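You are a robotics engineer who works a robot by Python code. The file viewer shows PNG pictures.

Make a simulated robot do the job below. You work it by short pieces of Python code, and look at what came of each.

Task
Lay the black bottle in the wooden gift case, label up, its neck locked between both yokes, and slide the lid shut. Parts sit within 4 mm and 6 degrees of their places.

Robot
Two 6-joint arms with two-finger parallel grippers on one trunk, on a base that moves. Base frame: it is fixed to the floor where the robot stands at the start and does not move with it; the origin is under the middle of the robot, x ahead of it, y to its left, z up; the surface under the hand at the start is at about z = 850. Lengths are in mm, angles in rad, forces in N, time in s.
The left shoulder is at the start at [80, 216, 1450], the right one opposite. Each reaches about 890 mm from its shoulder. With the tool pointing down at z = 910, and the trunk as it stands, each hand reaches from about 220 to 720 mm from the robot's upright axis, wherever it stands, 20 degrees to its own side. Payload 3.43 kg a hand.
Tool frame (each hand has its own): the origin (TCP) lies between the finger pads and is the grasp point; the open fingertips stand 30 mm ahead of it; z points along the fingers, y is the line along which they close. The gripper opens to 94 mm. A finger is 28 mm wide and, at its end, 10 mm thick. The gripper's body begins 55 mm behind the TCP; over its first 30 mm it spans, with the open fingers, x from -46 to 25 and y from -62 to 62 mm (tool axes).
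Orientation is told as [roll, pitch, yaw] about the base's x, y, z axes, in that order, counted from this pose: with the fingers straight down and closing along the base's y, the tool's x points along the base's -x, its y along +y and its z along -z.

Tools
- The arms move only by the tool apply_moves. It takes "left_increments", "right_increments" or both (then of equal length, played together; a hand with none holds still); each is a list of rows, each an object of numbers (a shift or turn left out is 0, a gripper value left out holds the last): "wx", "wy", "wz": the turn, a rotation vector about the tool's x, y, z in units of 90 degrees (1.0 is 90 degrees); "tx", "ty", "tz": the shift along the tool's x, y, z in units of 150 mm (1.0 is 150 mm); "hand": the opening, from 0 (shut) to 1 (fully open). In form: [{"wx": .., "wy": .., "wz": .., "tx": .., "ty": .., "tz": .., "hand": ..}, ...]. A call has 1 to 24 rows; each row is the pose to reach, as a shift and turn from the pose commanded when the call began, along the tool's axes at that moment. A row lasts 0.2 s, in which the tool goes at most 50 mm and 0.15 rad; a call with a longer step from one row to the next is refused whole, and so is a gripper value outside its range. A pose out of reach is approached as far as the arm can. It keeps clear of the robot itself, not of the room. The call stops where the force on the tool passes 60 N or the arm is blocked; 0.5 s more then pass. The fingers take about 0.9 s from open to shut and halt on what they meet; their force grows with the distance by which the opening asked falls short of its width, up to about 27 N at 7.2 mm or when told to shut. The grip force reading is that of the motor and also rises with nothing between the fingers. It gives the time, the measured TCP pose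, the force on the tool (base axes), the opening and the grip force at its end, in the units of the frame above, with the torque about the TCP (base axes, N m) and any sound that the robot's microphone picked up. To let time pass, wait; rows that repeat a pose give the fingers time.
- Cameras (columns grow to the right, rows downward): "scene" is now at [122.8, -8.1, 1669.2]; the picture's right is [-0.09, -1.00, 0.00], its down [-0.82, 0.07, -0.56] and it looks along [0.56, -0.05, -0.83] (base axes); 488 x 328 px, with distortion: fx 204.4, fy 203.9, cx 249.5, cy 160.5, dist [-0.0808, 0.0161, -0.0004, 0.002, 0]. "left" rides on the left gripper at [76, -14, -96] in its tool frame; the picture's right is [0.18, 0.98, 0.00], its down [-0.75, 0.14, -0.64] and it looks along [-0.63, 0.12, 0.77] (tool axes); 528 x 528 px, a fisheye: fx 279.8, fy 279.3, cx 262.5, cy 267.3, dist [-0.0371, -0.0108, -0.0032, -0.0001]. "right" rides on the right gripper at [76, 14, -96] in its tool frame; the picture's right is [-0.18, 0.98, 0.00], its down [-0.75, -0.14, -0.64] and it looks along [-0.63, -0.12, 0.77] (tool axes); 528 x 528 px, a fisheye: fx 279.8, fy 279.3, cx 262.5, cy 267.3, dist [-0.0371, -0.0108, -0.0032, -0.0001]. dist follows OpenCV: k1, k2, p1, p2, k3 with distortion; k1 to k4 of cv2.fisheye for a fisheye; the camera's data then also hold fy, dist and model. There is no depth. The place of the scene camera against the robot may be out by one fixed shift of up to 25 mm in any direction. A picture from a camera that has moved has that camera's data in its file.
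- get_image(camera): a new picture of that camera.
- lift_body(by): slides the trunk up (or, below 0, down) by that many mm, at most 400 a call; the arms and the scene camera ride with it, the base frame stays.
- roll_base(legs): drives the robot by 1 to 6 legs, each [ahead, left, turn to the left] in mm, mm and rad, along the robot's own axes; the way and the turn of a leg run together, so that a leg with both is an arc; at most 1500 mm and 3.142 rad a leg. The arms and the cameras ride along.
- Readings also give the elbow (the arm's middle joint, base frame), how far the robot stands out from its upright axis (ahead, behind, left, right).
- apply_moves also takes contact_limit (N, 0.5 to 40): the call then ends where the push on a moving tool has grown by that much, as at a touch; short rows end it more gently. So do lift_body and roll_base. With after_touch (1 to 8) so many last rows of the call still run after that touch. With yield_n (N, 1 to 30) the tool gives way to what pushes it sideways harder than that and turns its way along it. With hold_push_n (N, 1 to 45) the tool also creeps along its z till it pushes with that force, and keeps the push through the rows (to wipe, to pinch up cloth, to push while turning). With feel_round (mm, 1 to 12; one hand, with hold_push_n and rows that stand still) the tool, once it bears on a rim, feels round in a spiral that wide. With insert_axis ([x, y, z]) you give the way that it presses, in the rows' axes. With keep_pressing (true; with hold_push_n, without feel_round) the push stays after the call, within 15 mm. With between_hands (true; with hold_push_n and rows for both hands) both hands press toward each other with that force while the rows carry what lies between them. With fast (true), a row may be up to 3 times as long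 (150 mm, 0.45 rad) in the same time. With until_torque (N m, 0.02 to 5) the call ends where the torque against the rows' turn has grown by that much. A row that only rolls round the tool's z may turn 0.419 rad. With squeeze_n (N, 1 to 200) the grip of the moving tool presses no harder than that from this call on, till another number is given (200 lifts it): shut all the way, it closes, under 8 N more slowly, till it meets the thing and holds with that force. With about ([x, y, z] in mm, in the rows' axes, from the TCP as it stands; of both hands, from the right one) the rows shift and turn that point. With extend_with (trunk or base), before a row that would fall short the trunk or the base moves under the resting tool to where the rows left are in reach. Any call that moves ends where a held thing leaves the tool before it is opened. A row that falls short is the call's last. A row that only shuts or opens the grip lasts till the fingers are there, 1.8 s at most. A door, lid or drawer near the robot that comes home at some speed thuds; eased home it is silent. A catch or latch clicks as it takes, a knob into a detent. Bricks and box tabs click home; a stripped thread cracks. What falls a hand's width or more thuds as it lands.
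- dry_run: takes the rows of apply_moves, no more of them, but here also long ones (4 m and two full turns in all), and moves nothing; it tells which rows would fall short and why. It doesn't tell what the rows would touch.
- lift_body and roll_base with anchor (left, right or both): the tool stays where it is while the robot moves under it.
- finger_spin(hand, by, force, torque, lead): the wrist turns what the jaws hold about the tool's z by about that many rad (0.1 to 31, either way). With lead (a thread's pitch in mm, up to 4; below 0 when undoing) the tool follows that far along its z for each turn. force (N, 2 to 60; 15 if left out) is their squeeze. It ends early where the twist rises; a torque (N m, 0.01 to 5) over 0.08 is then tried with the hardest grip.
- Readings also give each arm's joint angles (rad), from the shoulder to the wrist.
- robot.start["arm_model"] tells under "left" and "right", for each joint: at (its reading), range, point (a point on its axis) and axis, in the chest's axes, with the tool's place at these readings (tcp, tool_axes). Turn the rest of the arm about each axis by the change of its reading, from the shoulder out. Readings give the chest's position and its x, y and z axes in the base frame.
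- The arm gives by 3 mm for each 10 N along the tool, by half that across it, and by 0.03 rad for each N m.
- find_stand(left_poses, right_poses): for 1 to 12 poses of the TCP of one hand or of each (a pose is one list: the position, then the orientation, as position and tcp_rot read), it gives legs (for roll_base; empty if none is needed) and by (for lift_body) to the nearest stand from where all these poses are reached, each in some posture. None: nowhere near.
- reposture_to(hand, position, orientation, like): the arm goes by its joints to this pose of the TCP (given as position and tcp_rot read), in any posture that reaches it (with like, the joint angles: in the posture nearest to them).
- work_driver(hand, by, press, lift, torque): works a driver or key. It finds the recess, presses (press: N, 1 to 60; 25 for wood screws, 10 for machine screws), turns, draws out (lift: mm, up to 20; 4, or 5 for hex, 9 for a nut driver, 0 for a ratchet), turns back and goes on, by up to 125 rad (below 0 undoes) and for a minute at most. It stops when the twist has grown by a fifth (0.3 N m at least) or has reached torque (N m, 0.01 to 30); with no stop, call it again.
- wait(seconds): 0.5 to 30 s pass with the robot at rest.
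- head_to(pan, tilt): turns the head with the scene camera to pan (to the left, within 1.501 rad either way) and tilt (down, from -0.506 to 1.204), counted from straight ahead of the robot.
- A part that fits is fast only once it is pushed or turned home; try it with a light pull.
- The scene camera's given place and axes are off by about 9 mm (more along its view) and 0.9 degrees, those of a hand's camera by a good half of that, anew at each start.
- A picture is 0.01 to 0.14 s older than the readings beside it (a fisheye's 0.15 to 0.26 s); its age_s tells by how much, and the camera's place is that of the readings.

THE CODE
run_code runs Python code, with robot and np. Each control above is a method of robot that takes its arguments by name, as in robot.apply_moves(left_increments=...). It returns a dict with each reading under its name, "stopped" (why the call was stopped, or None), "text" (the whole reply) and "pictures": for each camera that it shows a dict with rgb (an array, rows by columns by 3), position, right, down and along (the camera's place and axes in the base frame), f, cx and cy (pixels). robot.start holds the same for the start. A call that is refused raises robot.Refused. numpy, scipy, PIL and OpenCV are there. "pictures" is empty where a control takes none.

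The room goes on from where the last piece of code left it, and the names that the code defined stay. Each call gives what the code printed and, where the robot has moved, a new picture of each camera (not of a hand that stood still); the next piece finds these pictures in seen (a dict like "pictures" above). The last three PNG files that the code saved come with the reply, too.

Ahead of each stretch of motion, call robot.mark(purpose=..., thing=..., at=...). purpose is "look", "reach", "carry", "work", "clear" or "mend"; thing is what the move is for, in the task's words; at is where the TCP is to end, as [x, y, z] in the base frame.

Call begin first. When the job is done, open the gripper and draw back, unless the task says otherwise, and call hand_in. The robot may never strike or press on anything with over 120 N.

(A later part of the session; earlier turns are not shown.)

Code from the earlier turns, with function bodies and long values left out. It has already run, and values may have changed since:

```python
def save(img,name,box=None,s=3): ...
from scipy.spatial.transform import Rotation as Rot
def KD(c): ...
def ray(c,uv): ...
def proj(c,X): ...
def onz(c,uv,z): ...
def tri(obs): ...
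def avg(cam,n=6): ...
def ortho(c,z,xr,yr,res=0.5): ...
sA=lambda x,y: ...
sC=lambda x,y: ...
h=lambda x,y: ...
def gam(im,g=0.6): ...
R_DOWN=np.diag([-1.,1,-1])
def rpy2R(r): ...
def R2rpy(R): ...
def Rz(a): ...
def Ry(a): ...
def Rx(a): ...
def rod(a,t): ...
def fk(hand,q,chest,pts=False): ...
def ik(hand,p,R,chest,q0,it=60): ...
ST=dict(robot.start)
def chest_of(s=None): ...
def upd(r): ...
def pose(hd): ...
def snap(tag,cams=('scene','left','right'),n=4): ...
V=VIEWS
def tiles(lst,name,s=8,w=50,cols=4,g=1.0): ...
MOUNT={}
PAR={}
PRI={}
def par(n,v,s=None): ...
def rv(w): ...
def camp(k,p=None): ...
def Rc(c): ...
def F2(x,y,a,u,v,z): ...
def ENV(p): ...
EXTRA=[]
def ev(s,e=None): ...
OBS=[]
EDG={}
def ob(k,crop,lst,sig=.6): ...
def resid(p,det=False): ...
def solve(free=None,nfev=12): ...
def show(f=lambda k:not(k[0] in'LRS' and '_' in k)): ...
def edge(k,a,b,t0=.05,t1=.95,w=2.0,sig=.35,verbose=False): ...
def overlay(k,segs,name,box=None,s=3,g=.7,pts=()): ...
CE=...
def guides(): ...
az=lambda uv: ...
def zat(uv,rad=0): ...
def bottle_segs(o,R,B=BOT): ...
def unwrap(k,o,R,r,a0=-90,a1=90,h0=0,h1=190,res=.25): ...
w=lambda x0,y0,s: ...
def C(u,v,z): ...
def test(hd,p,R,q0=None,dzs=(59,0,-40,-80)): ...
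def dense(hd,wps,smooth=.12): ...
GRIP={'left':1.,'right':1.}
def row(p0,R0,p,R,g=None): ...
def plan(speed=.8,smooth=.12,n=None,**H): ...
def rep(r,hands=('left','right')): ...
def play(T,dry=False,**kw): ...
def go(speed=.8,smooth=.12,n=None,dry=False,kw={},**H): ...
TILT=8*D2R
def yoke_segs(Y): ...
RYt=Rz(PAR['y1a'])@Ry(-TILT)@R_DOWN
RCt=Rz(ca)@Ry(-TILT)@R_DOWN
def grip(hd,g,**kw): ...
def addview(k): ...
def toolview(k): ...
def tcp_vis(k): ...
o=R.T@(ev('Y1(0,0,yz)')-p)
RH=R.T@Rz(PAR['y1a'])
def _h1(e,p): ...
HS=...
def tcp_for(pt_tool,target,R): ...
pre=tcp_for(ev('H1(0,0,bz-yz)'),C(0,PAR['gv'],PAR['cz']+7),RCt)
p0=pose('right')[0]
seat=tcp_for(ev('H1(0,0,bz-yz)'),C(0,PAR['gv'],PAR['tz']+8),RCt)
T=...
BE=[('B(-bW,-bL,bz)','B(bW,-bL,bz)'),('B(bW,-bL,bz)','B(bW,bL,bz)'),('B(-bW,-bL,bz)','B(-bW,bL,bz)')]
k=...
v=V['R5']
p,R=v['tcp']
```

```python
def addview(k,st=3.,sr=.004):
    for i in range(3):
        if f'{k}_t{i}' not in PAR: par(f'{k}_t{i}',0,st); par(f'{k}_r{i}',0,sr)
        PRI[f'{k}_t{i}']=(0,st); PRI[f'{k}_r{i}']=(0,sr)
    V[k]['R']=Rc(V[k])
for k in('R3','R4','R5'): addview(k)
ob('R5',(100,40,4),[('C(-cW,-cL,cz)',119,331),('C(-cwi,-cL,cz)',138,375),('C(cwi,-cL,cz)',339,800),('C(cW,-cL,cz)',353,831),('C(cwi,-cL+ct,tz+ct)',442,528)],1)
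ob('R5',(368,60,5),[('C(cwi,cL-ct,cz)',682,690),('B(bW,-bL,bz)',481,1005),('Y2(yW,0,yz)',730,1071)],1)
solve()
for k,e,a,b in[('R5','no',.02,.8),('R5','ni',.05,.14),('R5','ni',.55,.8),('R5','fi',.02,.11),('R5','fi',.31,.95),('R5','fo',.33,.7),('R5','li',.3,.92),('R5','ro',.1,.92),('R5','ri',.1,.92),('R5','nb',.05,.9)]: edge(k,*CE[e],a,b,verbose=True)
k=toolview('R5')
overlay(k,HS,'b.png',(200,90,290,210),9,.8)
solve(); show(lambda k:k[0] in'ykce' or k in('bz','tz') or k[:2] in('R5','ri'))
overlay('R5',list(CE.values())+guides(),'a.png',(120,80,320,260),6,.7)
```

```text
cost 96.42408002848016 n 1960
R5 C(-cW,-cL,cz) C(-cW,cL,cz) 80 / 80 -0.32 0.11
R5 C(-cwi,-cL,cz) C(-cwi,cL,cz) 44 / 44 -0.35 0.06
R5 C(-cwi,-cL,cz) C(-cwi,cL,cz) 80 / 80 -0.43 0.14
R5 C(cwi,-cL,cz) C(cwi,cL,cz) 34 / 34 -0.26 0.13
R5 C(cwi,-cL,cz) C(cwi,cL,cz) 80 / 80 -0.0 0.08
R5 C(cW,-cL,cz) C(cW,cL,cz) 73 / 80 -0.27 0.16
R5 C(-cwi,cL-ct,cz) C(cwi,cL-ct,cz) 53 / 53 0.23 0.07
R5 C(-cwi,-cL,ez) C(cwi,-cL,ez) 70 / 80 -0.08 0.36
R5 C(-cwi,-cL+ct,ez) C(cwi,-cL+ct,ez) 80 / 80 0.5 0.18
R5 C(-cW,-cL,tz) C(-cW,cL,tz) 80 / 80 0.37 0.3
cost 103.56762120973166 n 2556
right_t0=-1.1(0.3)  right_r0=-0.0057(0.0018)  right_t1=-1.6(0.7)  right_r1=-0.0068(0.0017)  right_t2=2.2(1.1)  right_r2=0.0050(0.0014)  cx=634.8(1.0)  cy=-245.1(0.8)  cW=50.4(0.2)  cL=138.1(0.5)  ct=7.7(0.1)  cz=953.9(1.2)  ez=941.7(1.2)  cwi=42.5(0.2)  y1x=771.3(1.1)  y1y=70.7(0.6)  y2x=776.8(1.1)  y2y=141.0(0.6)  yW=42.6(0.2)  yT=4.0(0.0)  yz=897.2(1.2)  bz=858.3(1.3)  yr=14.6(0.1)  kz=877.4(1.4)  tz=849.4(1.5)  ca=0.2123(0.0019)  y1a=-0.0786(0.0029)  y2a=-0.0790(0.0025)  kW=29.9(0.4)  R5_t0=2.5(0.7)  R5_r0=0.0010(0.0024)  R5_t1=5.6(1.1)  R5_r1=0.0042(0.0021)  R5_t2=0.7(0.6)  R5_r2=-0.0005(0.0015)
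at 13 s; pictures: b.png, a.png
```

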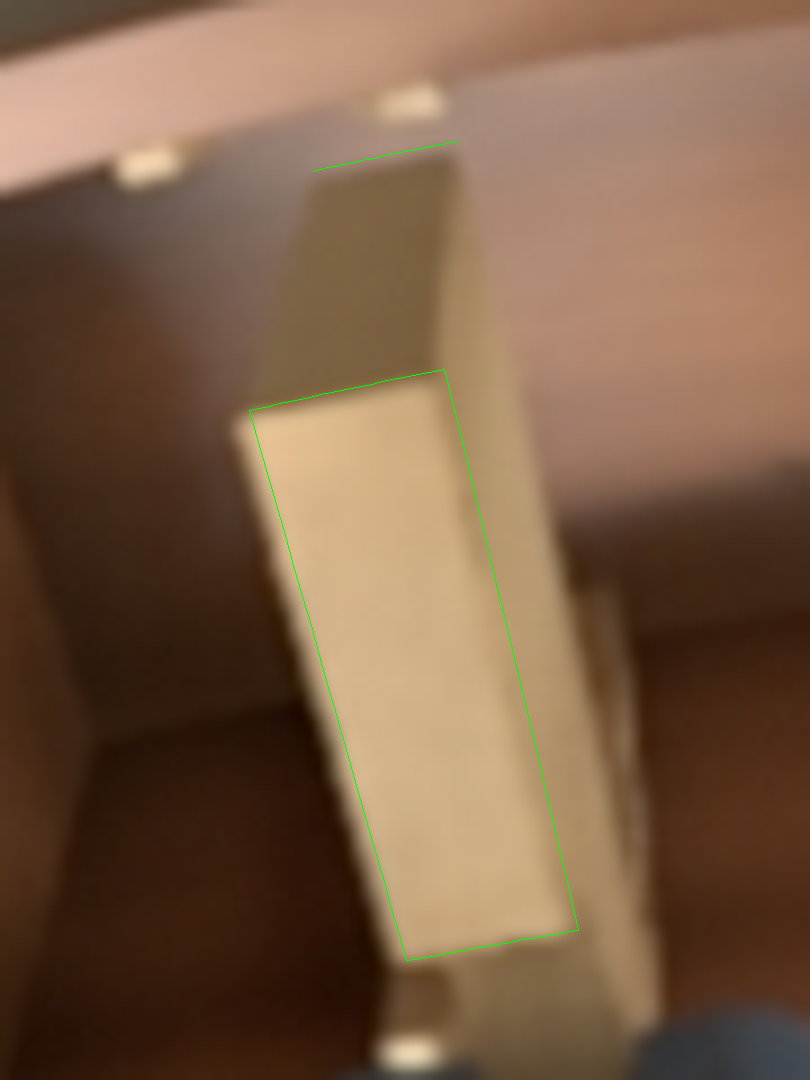

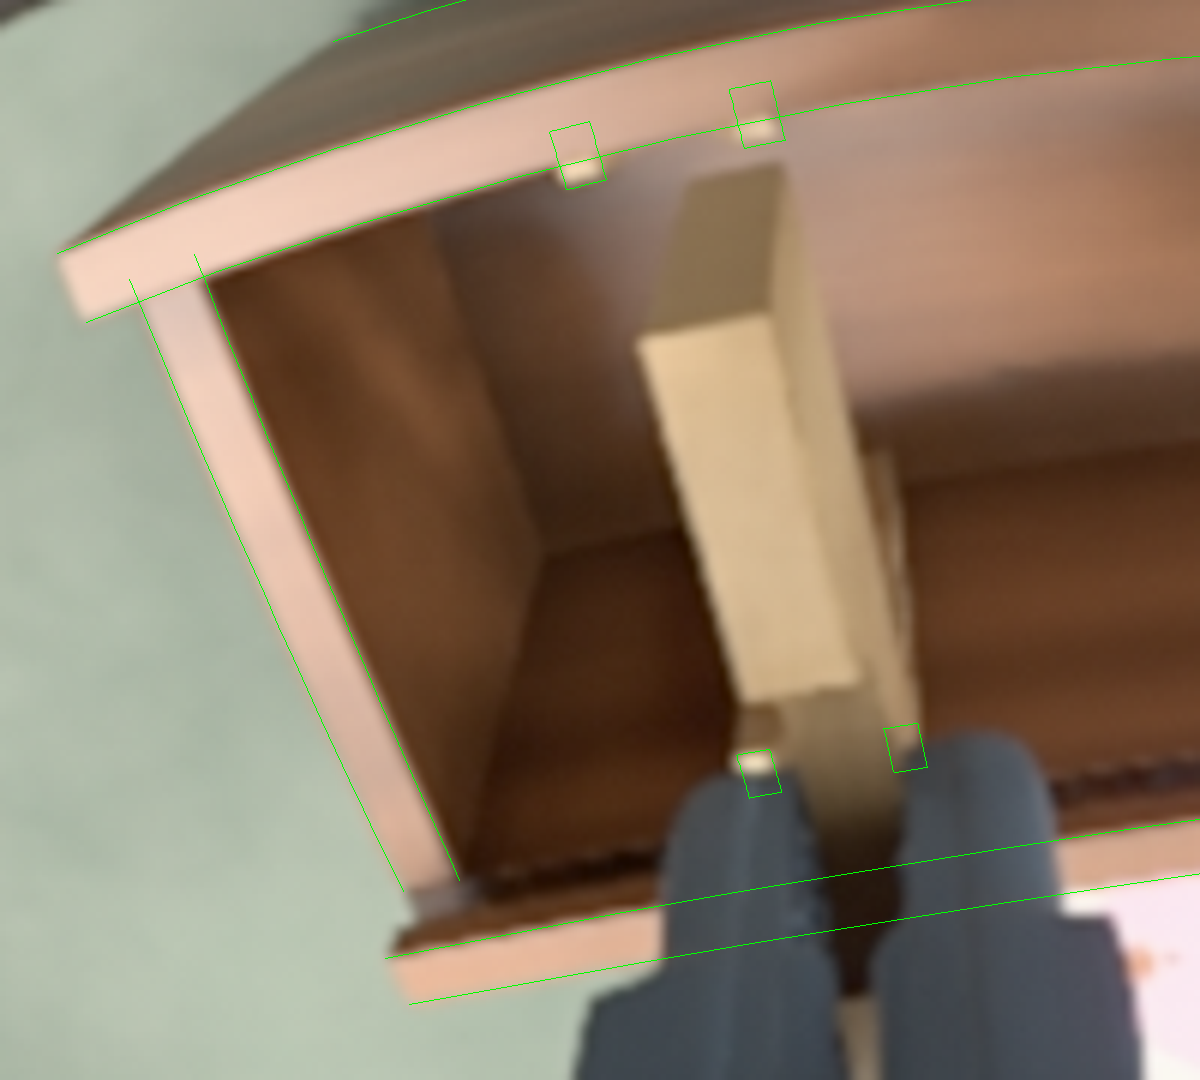

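```python
for sg_,(a,b) in zip(HS,[(.1,.9),(.1,.9),(.2,.8),(.15,.4),(.2,.8)]): edge('tR5',*sg_,a,b,w=2.5,verbose=True)
ob('R5',(120,80,6),[('C(-cwi+gd,gv-gg-gw/2,gz)',582,182),('C(-cwi+gd,gv+gg+gw/2,gz)',759,141),('C(cwi-gd,gv-gg-gw/2,gz)',752,751)])
solve(); show(lambda k:k[0] in'ygche' or k in('bz','tz') or k[:2] in('R5',))
def toC(X): return Rz(-PAR['ca'])@(np.array(X)-[PAR['cx'],PAR['cy'],0])
def held(k,H='H1',ss=('bz-yz','0')):
    p,R=tcp_vis(k)
    for s in ss: print(s,[toC(p+R@ev(f'{H}({a},0,{s})')) for a in('-yW','yW')])
    print('tool rot vs case',Rot.from_matrix(Rz(-PAR['ca'])@R@R_DOWN.T).as_rotvec())
held('R5')
```

```text
tR5 H1(-yW,-yT,0) H1(-yr,-yT,0) 50 / 50 1.6 0.12
tR5 H1(-yW,yT,0) H1(-yr,yT,0) 38 / 51 2.02 0.24
tR5 H1(-yW,-yT,0) H1(-yW,yT,0) 13 / 13 0.96 0.05
tR5 H1(-yr,-yT,0) H1(-yr,yT,0) 5 / 5 0.28 0.15
tR5 H1(-yW,-yT,bz-yz) H1(-yW,yT,bz-yz) 9 / 9 0.81 0.03
cost 106.33330558619953 n 2677
cx=634.5(0.9)  cy=-244.9(0.7)  cW=50.4(0.2)  cL=138.0(0.5)  ct=7.7(0.1)  cz=954.5(1.0)  ez=942.2(1.0)  gv=-83.5(0.4)  gg=6.8(0.3)  gw=4.0(0.5)  gd=6.4(0.2)  gz=936.6(1.1)  cwi=42.5(0.2)  y1x=771.0(1.0)  y1y=70.8(0.6)  y2x=776.4(1.0)  y2y=141.0(0.6)  yW=42.6(0.2)  yT=4.0(0.0)  yz=897.8(1.0)  bz=858.8(1.0)  yr=14.5(0.1)  hv=-125.4(0.7)  hW=24.0(0.3)  hT=6.2(0.3)  hz=890.1(1.2)  tz=850.0(1.3)  ca=0.2122(0.0019)  y1a=-0.0785(0.0029)  y2a=-0.0789(0.0025)  h1x=13.8(0.7)  h1y=-0.7(0.2)  h1z=13.1(0.8)  h1p=-0.1391(0.0041)  R5_t0=2.5(0.7)  R5_r0=0.0008(0.0023)  R5_t1=5.8(1.1)  R5_r1=0.0042(0.0020)  R5_t2=0.8(0.6)  R5_r2=-0.0004(0.0014)
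bz-yz [array([-40.421, -75.528, 962.829]), array([ 44.762, -75.694, 962.807])]
0 [array([ -40.412,  -75.596, 1001.798]), array([  44.772,  -75.762, 1001.777])]
tool rot vs case [ 0.002 -0.139 -0.002]
at 13 s; pictures: none, as the robot has not moved
```

```python
def rel(hd,d,w=(0,0,0),g=None,about=None,n=None,speed=.5,frame=True,**kw):
    p,R=pose(hd); F=Rz(PAR['ca']) if frame else np.eye(3); dR=rv(F@np.array(w,float)); a=p if about is None else p+R@about
    return go(speed=speed,n=n,kw=kw,**{hd:[(a+F@np.array(d,float)+dR@(p-a),dR@R,g)]})
def locate(k,edges,like=None,w=3):
    addview(k)
    if like:
        for i in range(3):
            for t in'tr': PAR[f'{k}_{t}{i}']=PAR[f'{like}_{t}{i}']; PRI[f'{k}_{t}{i}']=(PAR[f'{like}_{t}{i}'],2. if t=='t' else .002)
    for ww in(w,1.8):
        for e,a,b in edges: edge(k,*(CE[e] if isinstance(e,str) else e),a,b,w=ww)
        solve(lambda n:n.startswith(k+'_'))
    show(lambda n:n.startswith(k+'_'))
    print([np.round(d,2) for kk,ex,d in resid(PAR,True) if kk==k])
r=rel('right',[-2.1,-7.9,-6],w=(-.002,0,.002),n=3)
snap(6,('right',))
E5=[('no',.02,.8),('ni',.05,.14),('ni',.55,.75),('fi',.02,.11),('fi',.31,.9),('fo',.33,.7),('li',.4,.92),('ro',.1,.92),('ri',.1,.92),('nb',.05,.9)]
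locate('R6',E5,'R5',4); held('R6')
overlay('R6',list(CE.values())+guides(),'a.png',(120,80,320,260),6,.7)
```

```text
t 13.9 stopped: None | chest z 1449.0
  right [661.3, -330.8, 1008.2] [0.0, -0.139, 0.209] F [0.1, -0.3, 0.7] T [0.0, -0.02, -0.01] gap 7.2 gf 27.5
  >> right joints allow a turn about the tool's z of: [3.316, -2.618]
  err right [-0.211 -0.535 -0.8  ] [ 0.002  0.002 -0.002]
no edge R6 C(-cwi,-cL,cz) C(-cwi,cL,cz)
no edge R6 C(-cwi,-cL,cz) C(-cwi,cL,cz)
no edge R6 C(-cwi,-cL,ez) C(cwi,-cL,ez)
cost 134.9565599222007 n 3007
no edge R6 C(-cwi,-cL,cz) C(-cwi,cL,cz)
no edge R6 C(-cwi,-cL,cz) C(-cwi,cL,cz)
no edge R6 C(-cwi,-cL,ez) C(cwi,-cL,ez)
cost 130.70322946559745 n 3054
R6_t0=2.3(0.3)  R6_r0=-0.0046(0.0017)  R6_t1=8.3(0.4)  R6_r1=0.0133(0.0014)  R6_t2=0.7(0.3)  R6_r2=-0.0035(0.0012)
[array([-0.29,  0.66]), array([-0.15,  0.14]), array([-0.54,  0.22]), array([-0.56,  0.32]), array([0.26, 0.33]), array([1.27, 0.34])]
bz-yz [array([-44.809, -81.743, 953.749]), array([ 40.365, -82.379, 952.655])]
0 [array([-44.308, -81.703, 992.716]), array([ 40.866, -82.339, 991.622])]
tool rot vs case [-0.002 -0.126 -0.007]
at 14 s; pictures: scene, right, a.png
```

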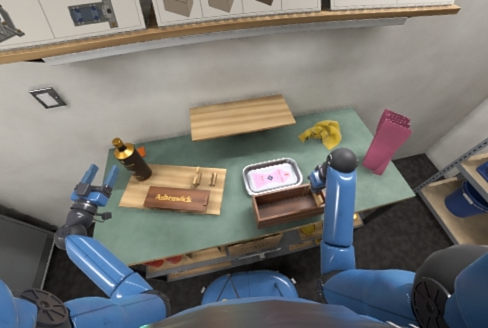

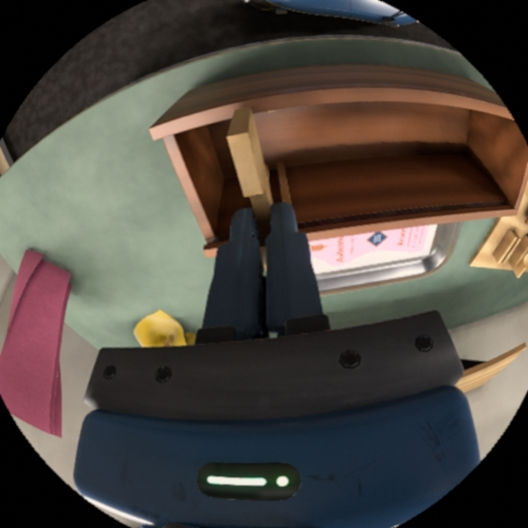

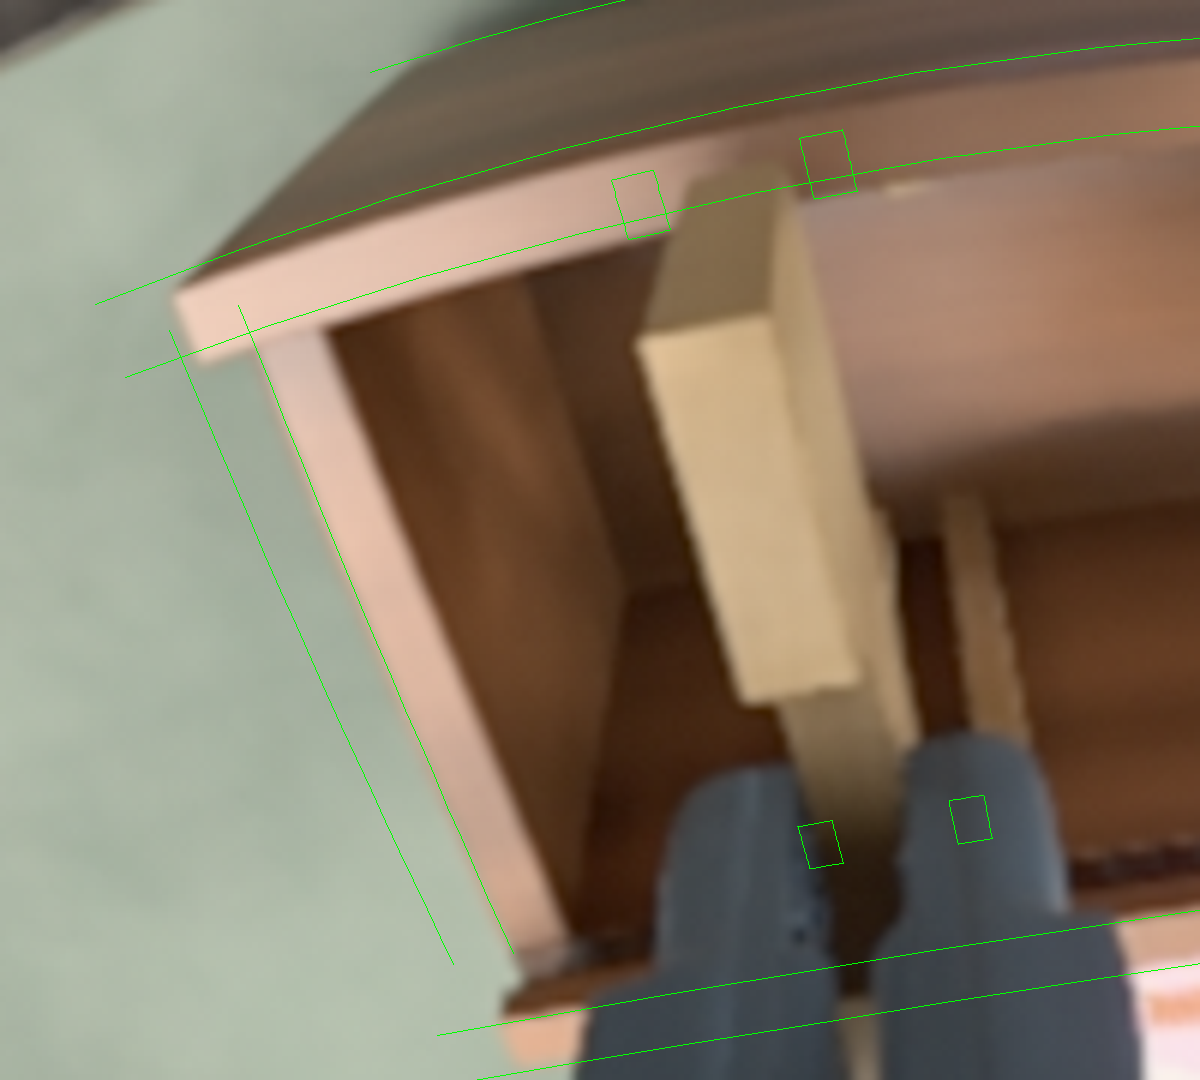

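```python
def dropview(k):
    global OBS
    OBS=[o for o in OBS if o[0]!=k]
    for e in [e for e in EDG if e[0]==k]: del EDG[e]
    for n in [n for n in PAR if n.startswith(k+'_')]: del PAR[n]
dropview('R6')
def look(tag,cams=('right',),n=4):
    upd(robot.wait(seconds=.5)); snap(tag,cams,n)
look(7,('right','left'))
print(V['R6']['position'],V['R7']['position'],V['R6']['age_s'],V['R7']['age_s'],V['R6']['sd'],V['R7']['sd'],V['R5']['sd'],np.abs(V['R6']['rgb']-V['R7']['rgb']).mean(),ST['t'])
addview('R7',1.2,.002)
ob('R7',(120,80,6),[('C(-cW,-cL,cz)',173,292),('C(-cwi,-cL,cz)',200,365),('C(cwi,-cL,cz)',502,1022)],3)
solve(lambda n:n.startswith('R7_')); OBS=[o for o in OBS if o[0]!='R7']
def locate(k,edges,w=3,st=1.2,sr=.002):
    addview(k,st,sr)
    for ww in(w,1.8):
        for e,a,b in edges: edge(k,*(CE[e] if isinstance(e,str) else e),a,b,w=ww)
        solve(lambda n:n.startswith(k+'_'))
    show(lambda n:n.startswith(k+'_'))
    print([np.round(d,2).tolist() for kk,ex,d in resid(PAR,True) if kk==k])
locate('R7',E5); solve(); show(lambda k:k[0] in'ygche' or k in('bz','tz') or '_t' in k); held('R7')
overlay('R7',list(CE.values())+guides(),'a.png',(120,80,320,260),6,.7)
```

```text
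[ 570.8 -334.4 1091.9] [ 570.9 -334.3 1092. ] 0.214 0.223 3.552464275307476 1.3537774175555302 5.388361844082035 1.1127234705004592 14.4
cost 77.58135123929011 n 2683
cost 94.26898267722503 n 3216
cost 90.56831107665404 n 3227
R7_t0=0.4(0.3)  R7_r0=-0.0004(0.0016)  R7_t1=0.2(0.4)  R7_r1=0.0037(0.0013)  R7_t2=2.1(0.3)  R7_r2=0.0015(0.0010)
[[-0.16, 0.18], [-0.14, 0.08], [0.04, 0.08], [0.04, 0.17], [0.04, 0.12], [-0.21, 0.31], [0.19, 0.23], [0.4, 0.51]]
cost 117.82351686002768 n 3227
left_t0=-1.1(0.4)  left_t1=-1.8(0.6)  left_t2=5.7(0.8)  right_t0=-1.0(0.3)  right_t1=-1.3(0.6)  right_t2=1.8(0.8)  scene_t0=0.9(4.2)  scene_t1=2.2(4.7)  scene_t2=7.8(2.6)  S0_t0=0.2(0.9)  S0_t1=-0.1(0.9)  S0_t2=0.0(1.0)  L0_t0=-0.2(0.7)  L0_t1=0.0(0.7)  L0_t2=1.4(0.7)  R0_t0=0.2(0.6)  R0_t1=-0.7(0.6)  R0_t2=0.4(0.6)  S1_t0=-0.2(0.9)  S1_t1=-0.1(0.9)  S1_t2=0.0(0.9)  L1_t0=-1.7(0.6)  L1_t1=0.8(0.6)  L1_t2=0.7(0.6)  R1_t0=-2.1(0.5)  R1_t1=1.2(0.5)  R1_t2=-0.0(0.5)  S2_t0=0.1(0.9)  S2_t1=0.2(0.9)  S2_t2=-0.1(0.9)  L2_t0=1.5(0.6)  L2_t1=-1.4(0.6)  L2_t2=-0.5(0.6)  R2_t0=2.1(0.6)  R2_t1=-0.6(0.7)  R2_t2=-2.7(0.5)  cx=634.5(0.9)  cy=-244.9(0.6)  cW=50.4(0.2)  cL=138.0(0.5)  ct=7.6(0.1)  cz=954.1(0.9)  ez=941.9(1.0)  gv=-83.5(0.4)  gg=6.8(0.3)  gw=4.0(0.5)  gd=6.4(0.2)  gz=936.2(1.0)  cwi=42.5(0.1)  y1x=770.9(0.9)  y1y=70.7(0.6)  y2x=776.4(1.0)  y2y=141.0(0.6)  yW=42.6(0.2)  yT=4.0(0.0)  yz=897.6(0.9)  bz=858.5(1.0)  yr=14.5(0.1)  hv=-125.4(0.7)  hW=24.0(0.3)  hT=6.2(0.3)  hz=889.9(1.2)  tz=849.6(1.3)  ca=0.2118(0.0018)  y1a=-0.0785(0.0028)  y2a=-0.0794(0.0025)  R3_t0=0.0(0.7)  R3_t1=-0.2(0.8)  R3_t2=-1.6(0.7)  R4_t0=-2.6(0.7)  R4_t1=-0.3(0.8)  R4_t2=-0.8(0.7)  h1x=13.7(0.7)  h1y=-0.7(0.2)  h1z=13.1(0.8)  h1p=-0.1403(0.0040)  R5_t0=2.3(0.7)  R5_t1=5.8(0.9)  R5_t2=0.3(0.6)  R7_t0=0.2(0.6)  R7_t1=0.1(0.8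)  R7_t2=1.7(0.6)
bz-yz [array([-46.676, -88.865, 955.171]), array([ 38.487, -89.068, 954.997])]
0 [array([-46.597, -88.875, 994.218]), array([ 38.567, -89.078, 994.045])]
tool rot vs case [ 0.    -0.138 -0.002]
at 14 s; pictures: scene, a.png
```

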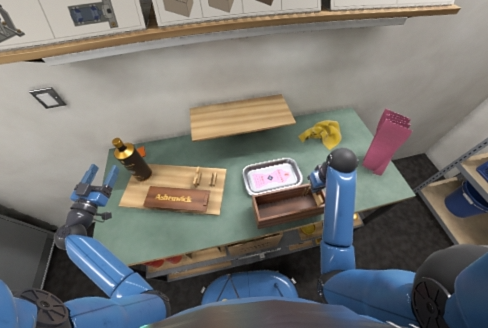

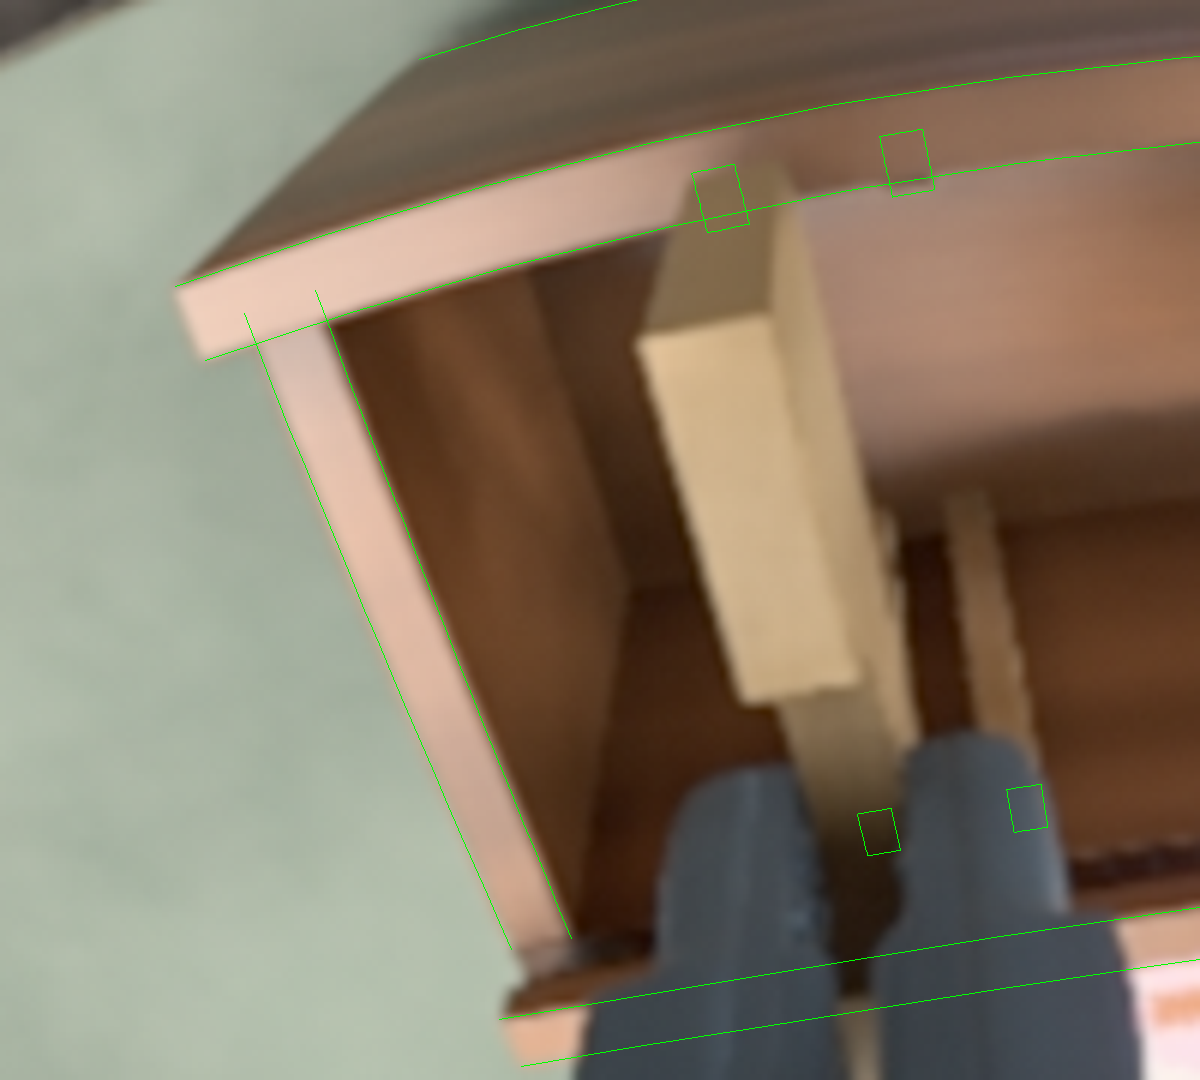

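```python
addview('R5',6,.006)
for k in('R1','L1','R2','L2','S1','S2'): addview(k,2.2,.003)
addview('R4',1.5,.002); addview('R3',1.8,.003)
solve(); held('R7')
r=rel('right',[4.3,5.5,.3],w=(0,0,.002),n=2)
look(8)
locate('R8',E5); held('R8'); print(PAR['cwi'],PAR['gv'],PAR['cz'])
overlay('R8',list(CE.values())+guides(),'a.png',(190,85,290,145),12,.7)
```

```text
cost 103.41490838053011 n 3227
bz-yz [array([-46.76 , -88.936, 954.669]), array([ 38.489, -89.126, 954.479])]
0 [array([-46.673, -88.943, 993.711]), array([ 38.576, -89.132, 993.521])]
tool rot vs case [ 0.    -0.138 -0.002]
t 15.1 stopped: None | chest z 1449.0
  right [663.2, -323.9, 1010.4] [-0.002, -0.139, 0.209] F [0.2, -0.3, -0.1] T [0.03, -0.01, 0.0] gap 7.2 gf 26.3
  >> right joints allow a turn about the tool's z of: [3.142, -2.618]
  err right [-1.251  0.52   1.6  ] [-0.     0.002 -0.002]
cost 89.28974364967281 n 3777
cost 89.30718338271458 n 3792
R8_t0=0.3(0.3)  R8_r0=-0.0002(0.0016)  R8_t1=0.7(0.4)  R8_r1=0.0017(0.0013)  R8_t2=-0.3(0.3)  R8_r2=-0.0005(0.0010)
[[-0.05, 0.25], [-0.1, 0.09], [0.05, 0.09], [-0.02, 0.15], [-0.01, 0.12], [-0.17, 0.26], [0.19, 0.25], [0.18, 0.4]]
bz-yz [array([-42.496, -83.297, 955.526]), array([ 42.753, -83.457, 955.424])]
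0 [array([-42.449, -83.323, 994.568]), array([ 42.8  , -83.483, 994.466])]
tool rot vs case [ 0.001 -0.139 -0.002]
42.587890683207476 -83.56813347537857 953.4745832100448
at 16 s; pictures: scene, right, a.png
```

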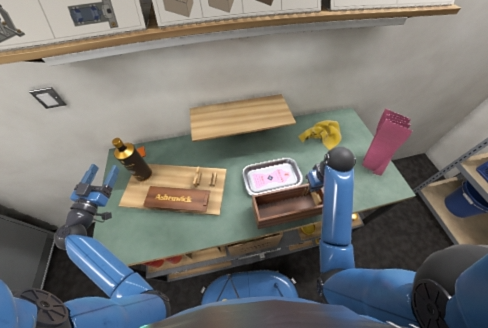

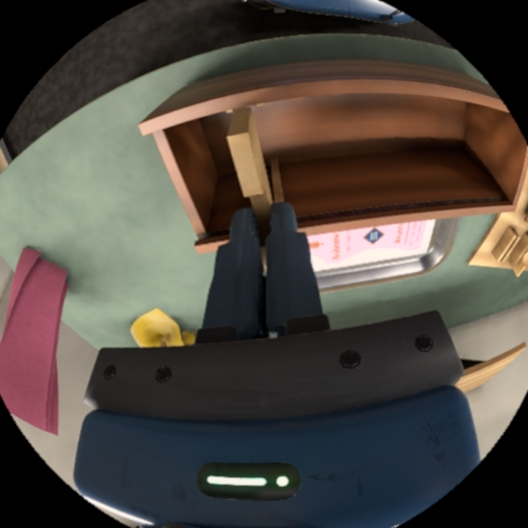

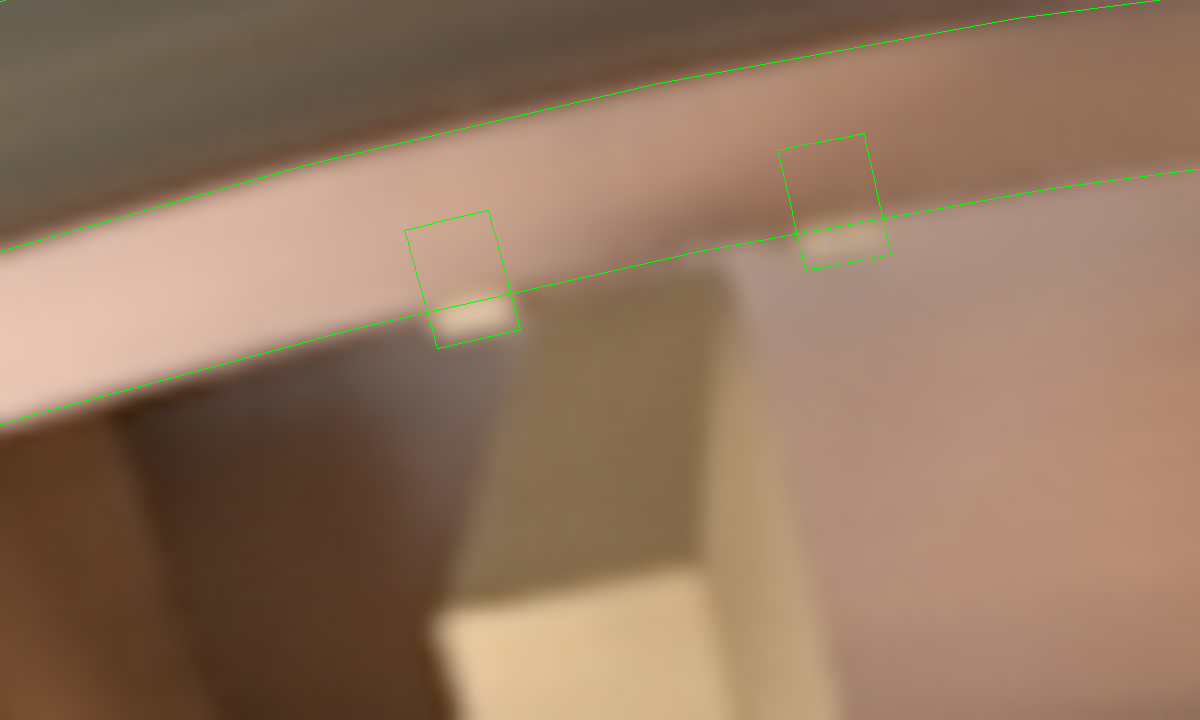

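```python
def line(hd,ds,frame=True,g=None,**kw):
    p,R=pose(hd); F=Rz(PAR['ca']) if frame else np.eye(3)
    return play({hd:[(p+F@np.array(d,float),R,GRIP[hd] if g is None else g) for d in ds]},**kw)
r=line('right',[[0,0,-z] for z in(1.5,3,5,8,12,17,22,30,45,60,75,90,94,96,98,100,101)],contact_limit=3)
look(9)
locate('R9',[('no',.02,.55),('ni',.05,.12),('fi',.02,.08),('fi',.33,.65),('ro',.1,.92),('ri',.1,.92)]); held('R9')
overlay('R9',list(CE.values())+guides(),'a.png',(40,60,400,360),3.5,.7)
```

```text
t 19.3 stopped: stopped in row 11 (right hand): the force on the tool changed by as much as was asked; the commanded pose now lies on the row's line, as far along as the tool got | chest z 1449.0
  right [666.2, -324.6, 952.3] [-0.002, -0.141, 0.209] F [-0.5, 0.0, 0.5] T [0.03, 0.02, 0.01] gap 7.2 gf 26.6
  >> right joints allow a turn about the tool's z of: [3.142, -2.618]
  >> stopped in row 11 (right hand): the force on the tool changed by as much as was asked; the commanded pose now lies on the row's line, as far along as the tool got
  err right [ 3.1 -0.4 42.8] [0. 0. 0.]
cost 91.63450704513603 n 4094
cost 93.82000974608891 n 4155
R9_t0=0.1(0.2)  R9_r0=0.0006(0.0017)  R9_t1=1.5(0.4)  R9_r1=0.0001(0.0019)  R9_t2=-0.5(0.3)  R9_r2=-0.0021(0.0012)
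[[0.01, 0.22], [-0.03, 0.08], [0.02, 0.09], [-0.21, 0.23], [0.2, 0.31]]
bz-yz [array([-41.357, -84.249, 897.876]), array([ 43.892, -84.544, 898.101])]
0 [array([-41.46 , -84.223, 936.918]), array([ 43.789, -84.519, 937.143])]
tool rot vs case [-0.001 -0.143 -0.003]
at 20 s; pictures: scene, right, a.png
```

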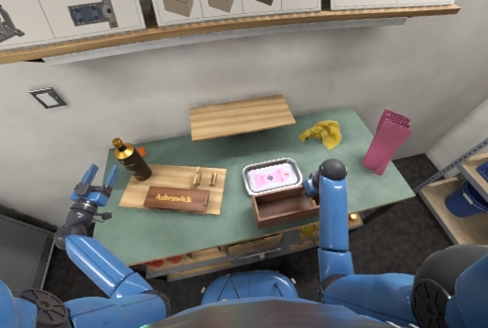

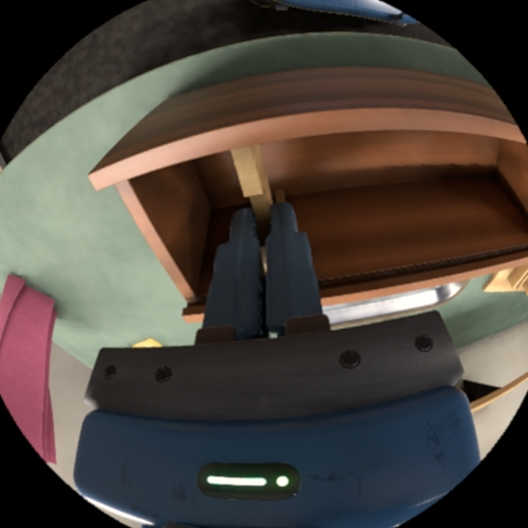

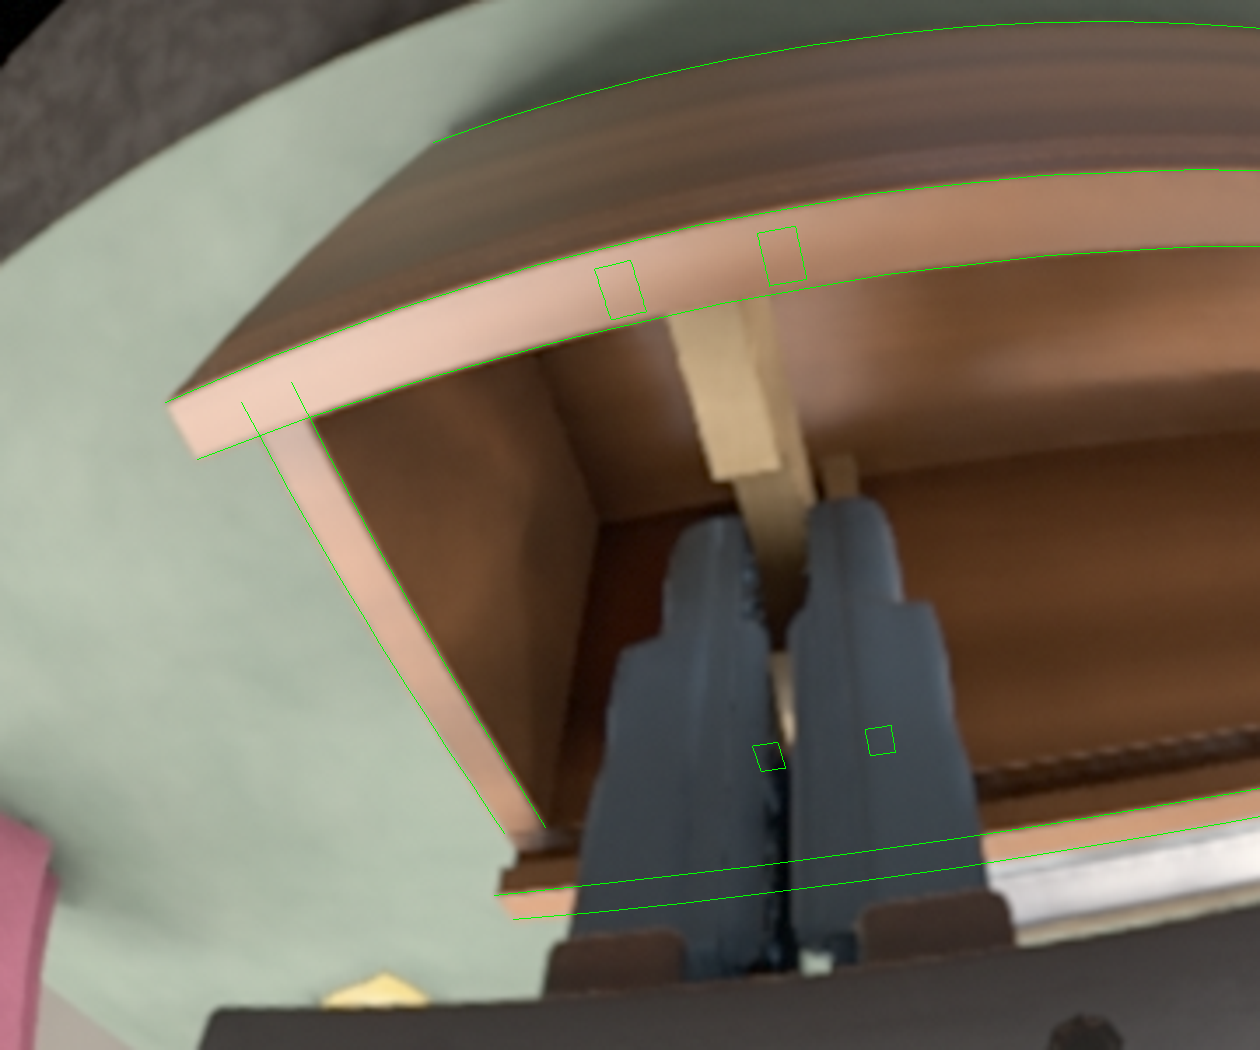

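```python
print(ST.get('right_mean force'))
r=line('right',[[-.8,.5,-2],[-1,.7,-8],[-1.1,.7,-20],[-1.2,.7,-33],[-1.2,.7,-37],[-1.2,.7,-39],[-1.2,.7,-41],[-1.2,.7,-43],[-1.2,.7,-45]],contact_limit=4)
look(10); print(ST.get('right_mean force'))
locate('R10',[('no',.02,.5),('ni',.05,.12),('ni',.35,.5),('ro',.1,.8),('ri',.15,.8),('nb',.05,.6)]); held('R10')
overlay('R10',list(CE.values())+guides(),'a.png',(20,60,400,360),3.5,.7)
```

```text
[0.0, 0.13, -0.23]
t 22.8 stopped: stopped in row 9 (right hand): the force on the tool changed by as much as was asked; the commanded pose now lies on the row's line, as far along as the tool got | chest z 1449.0
  right [663.1, -325.2, 913.1] [-0.008, -0.145, 0.212] F [1.2, -2.5, -0.2] T [-0.02, -0.04, -0.08] gap 7.2 gf 27.0
  >> right joints allow a turn about the tool's z of: [3.142, -2.618]
  >> stopped in row 9 (right hand): the force on the tool changed by as much as was asked; the commanded pose now lies on the row's line, as far along as the tool got
  err right [ 0.22  -1.033  5.6  ] [-0.005 -0.005  0.002]
[0.26, -2.45, 0.39]
no edge R10 C(-cwi,-cL+ct,ez) C(cwi,-cL+ct,ez)
cost 105.6083036832496 n 4346
no edge R10 C(-cwi,-cL+ct,ez) C(cwi,-cL+ct,ez)
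cost 105.9568334543803 n 4383
R10_t0=1.5(0.3)  R10_r0=-0.0034(0.0016)  R10_t1=-1.3(0.5)  R10_r1=0.0028(0.0015)  R10_t2=-0.5(0.3)  R10_r2=0.0038(0.0013)
[[-0.33, 0.4], [0.36, 0.11], [-0.0, 0.37], [0.14, 0.3]]
bz-yz [array([-43.265, -87.199, 859.348]), array([ 41.984, -86.921, 859.391])]
0 [array([-43.285, -86.903, 898.389]), array([ 41.964, -86.625, 898.432])]
tool rot vs case [-0.007 -0.141  0.004]
at 23 s; pictures: scene, right, left, a.png
```

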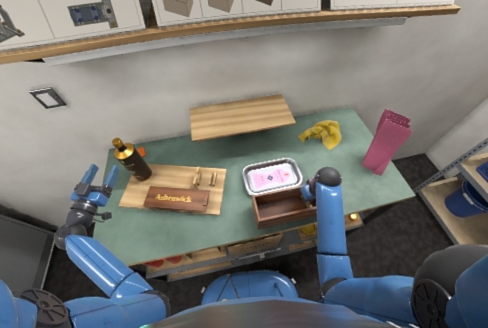

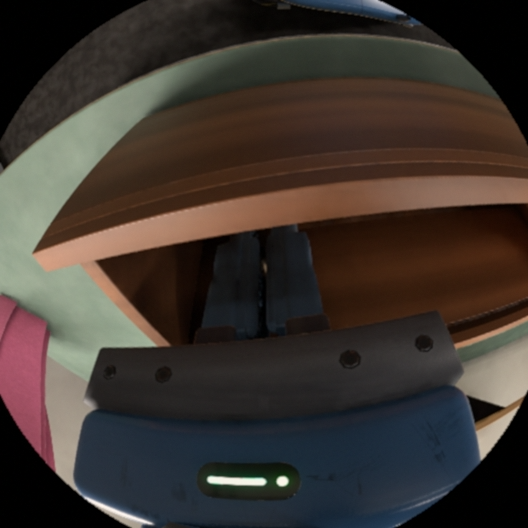

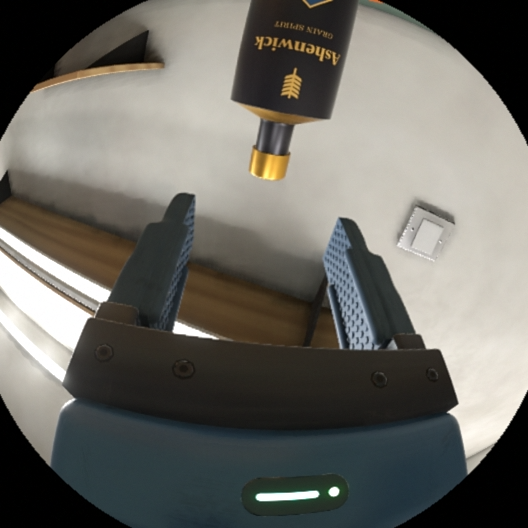

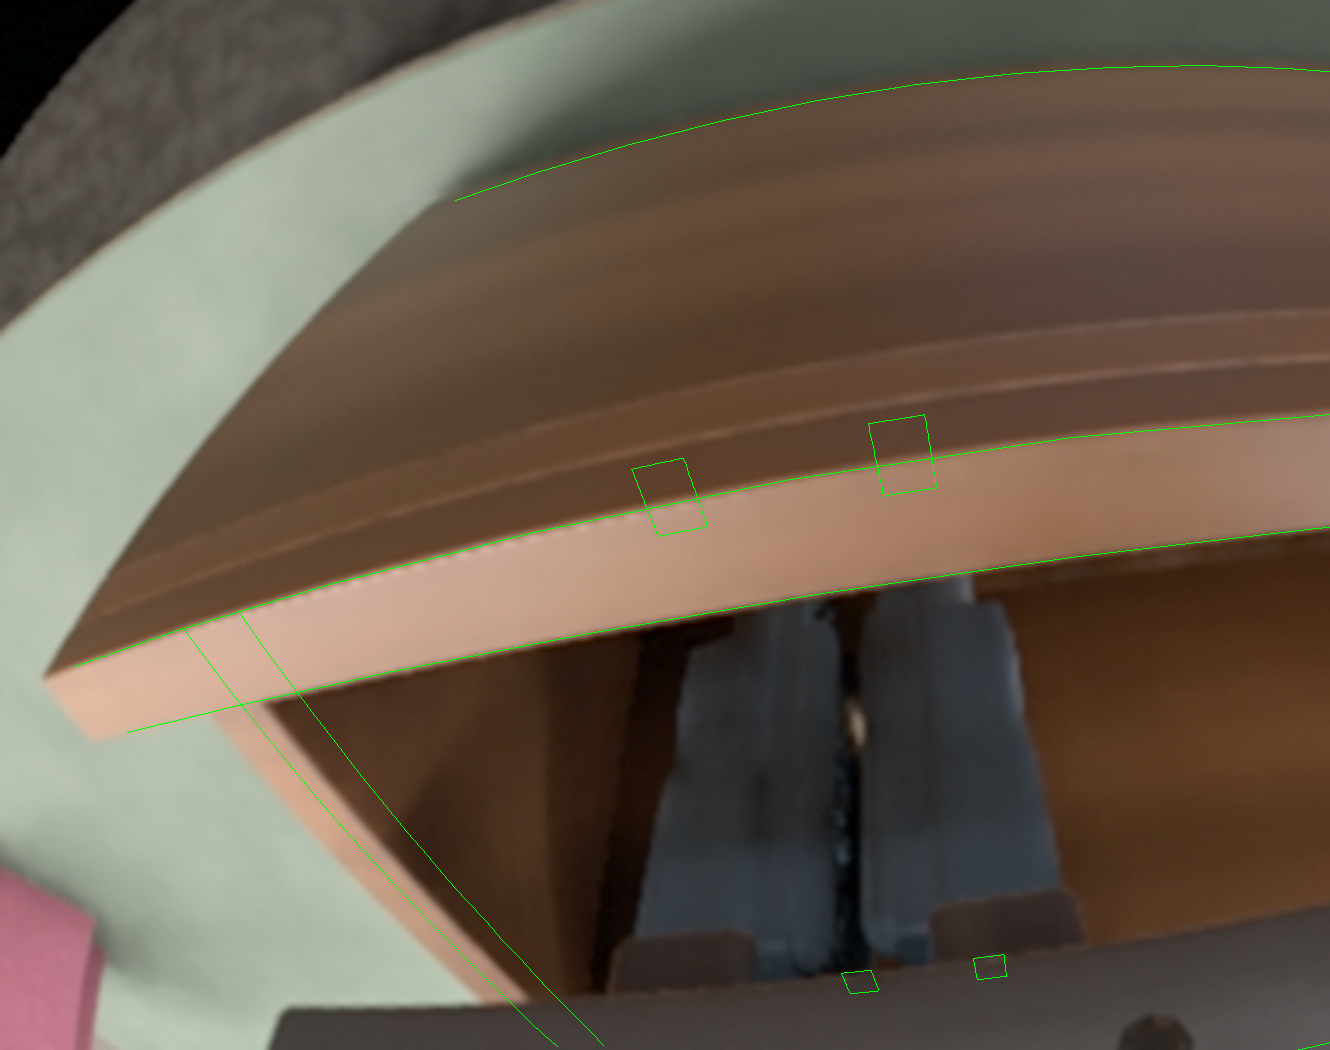

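```python
dropview('R10')
save(gam(V['L7']['rgb'],.7),'a.png',(205,0,375,195),6)
```

```text
at 23 s; pictures: a.png
```

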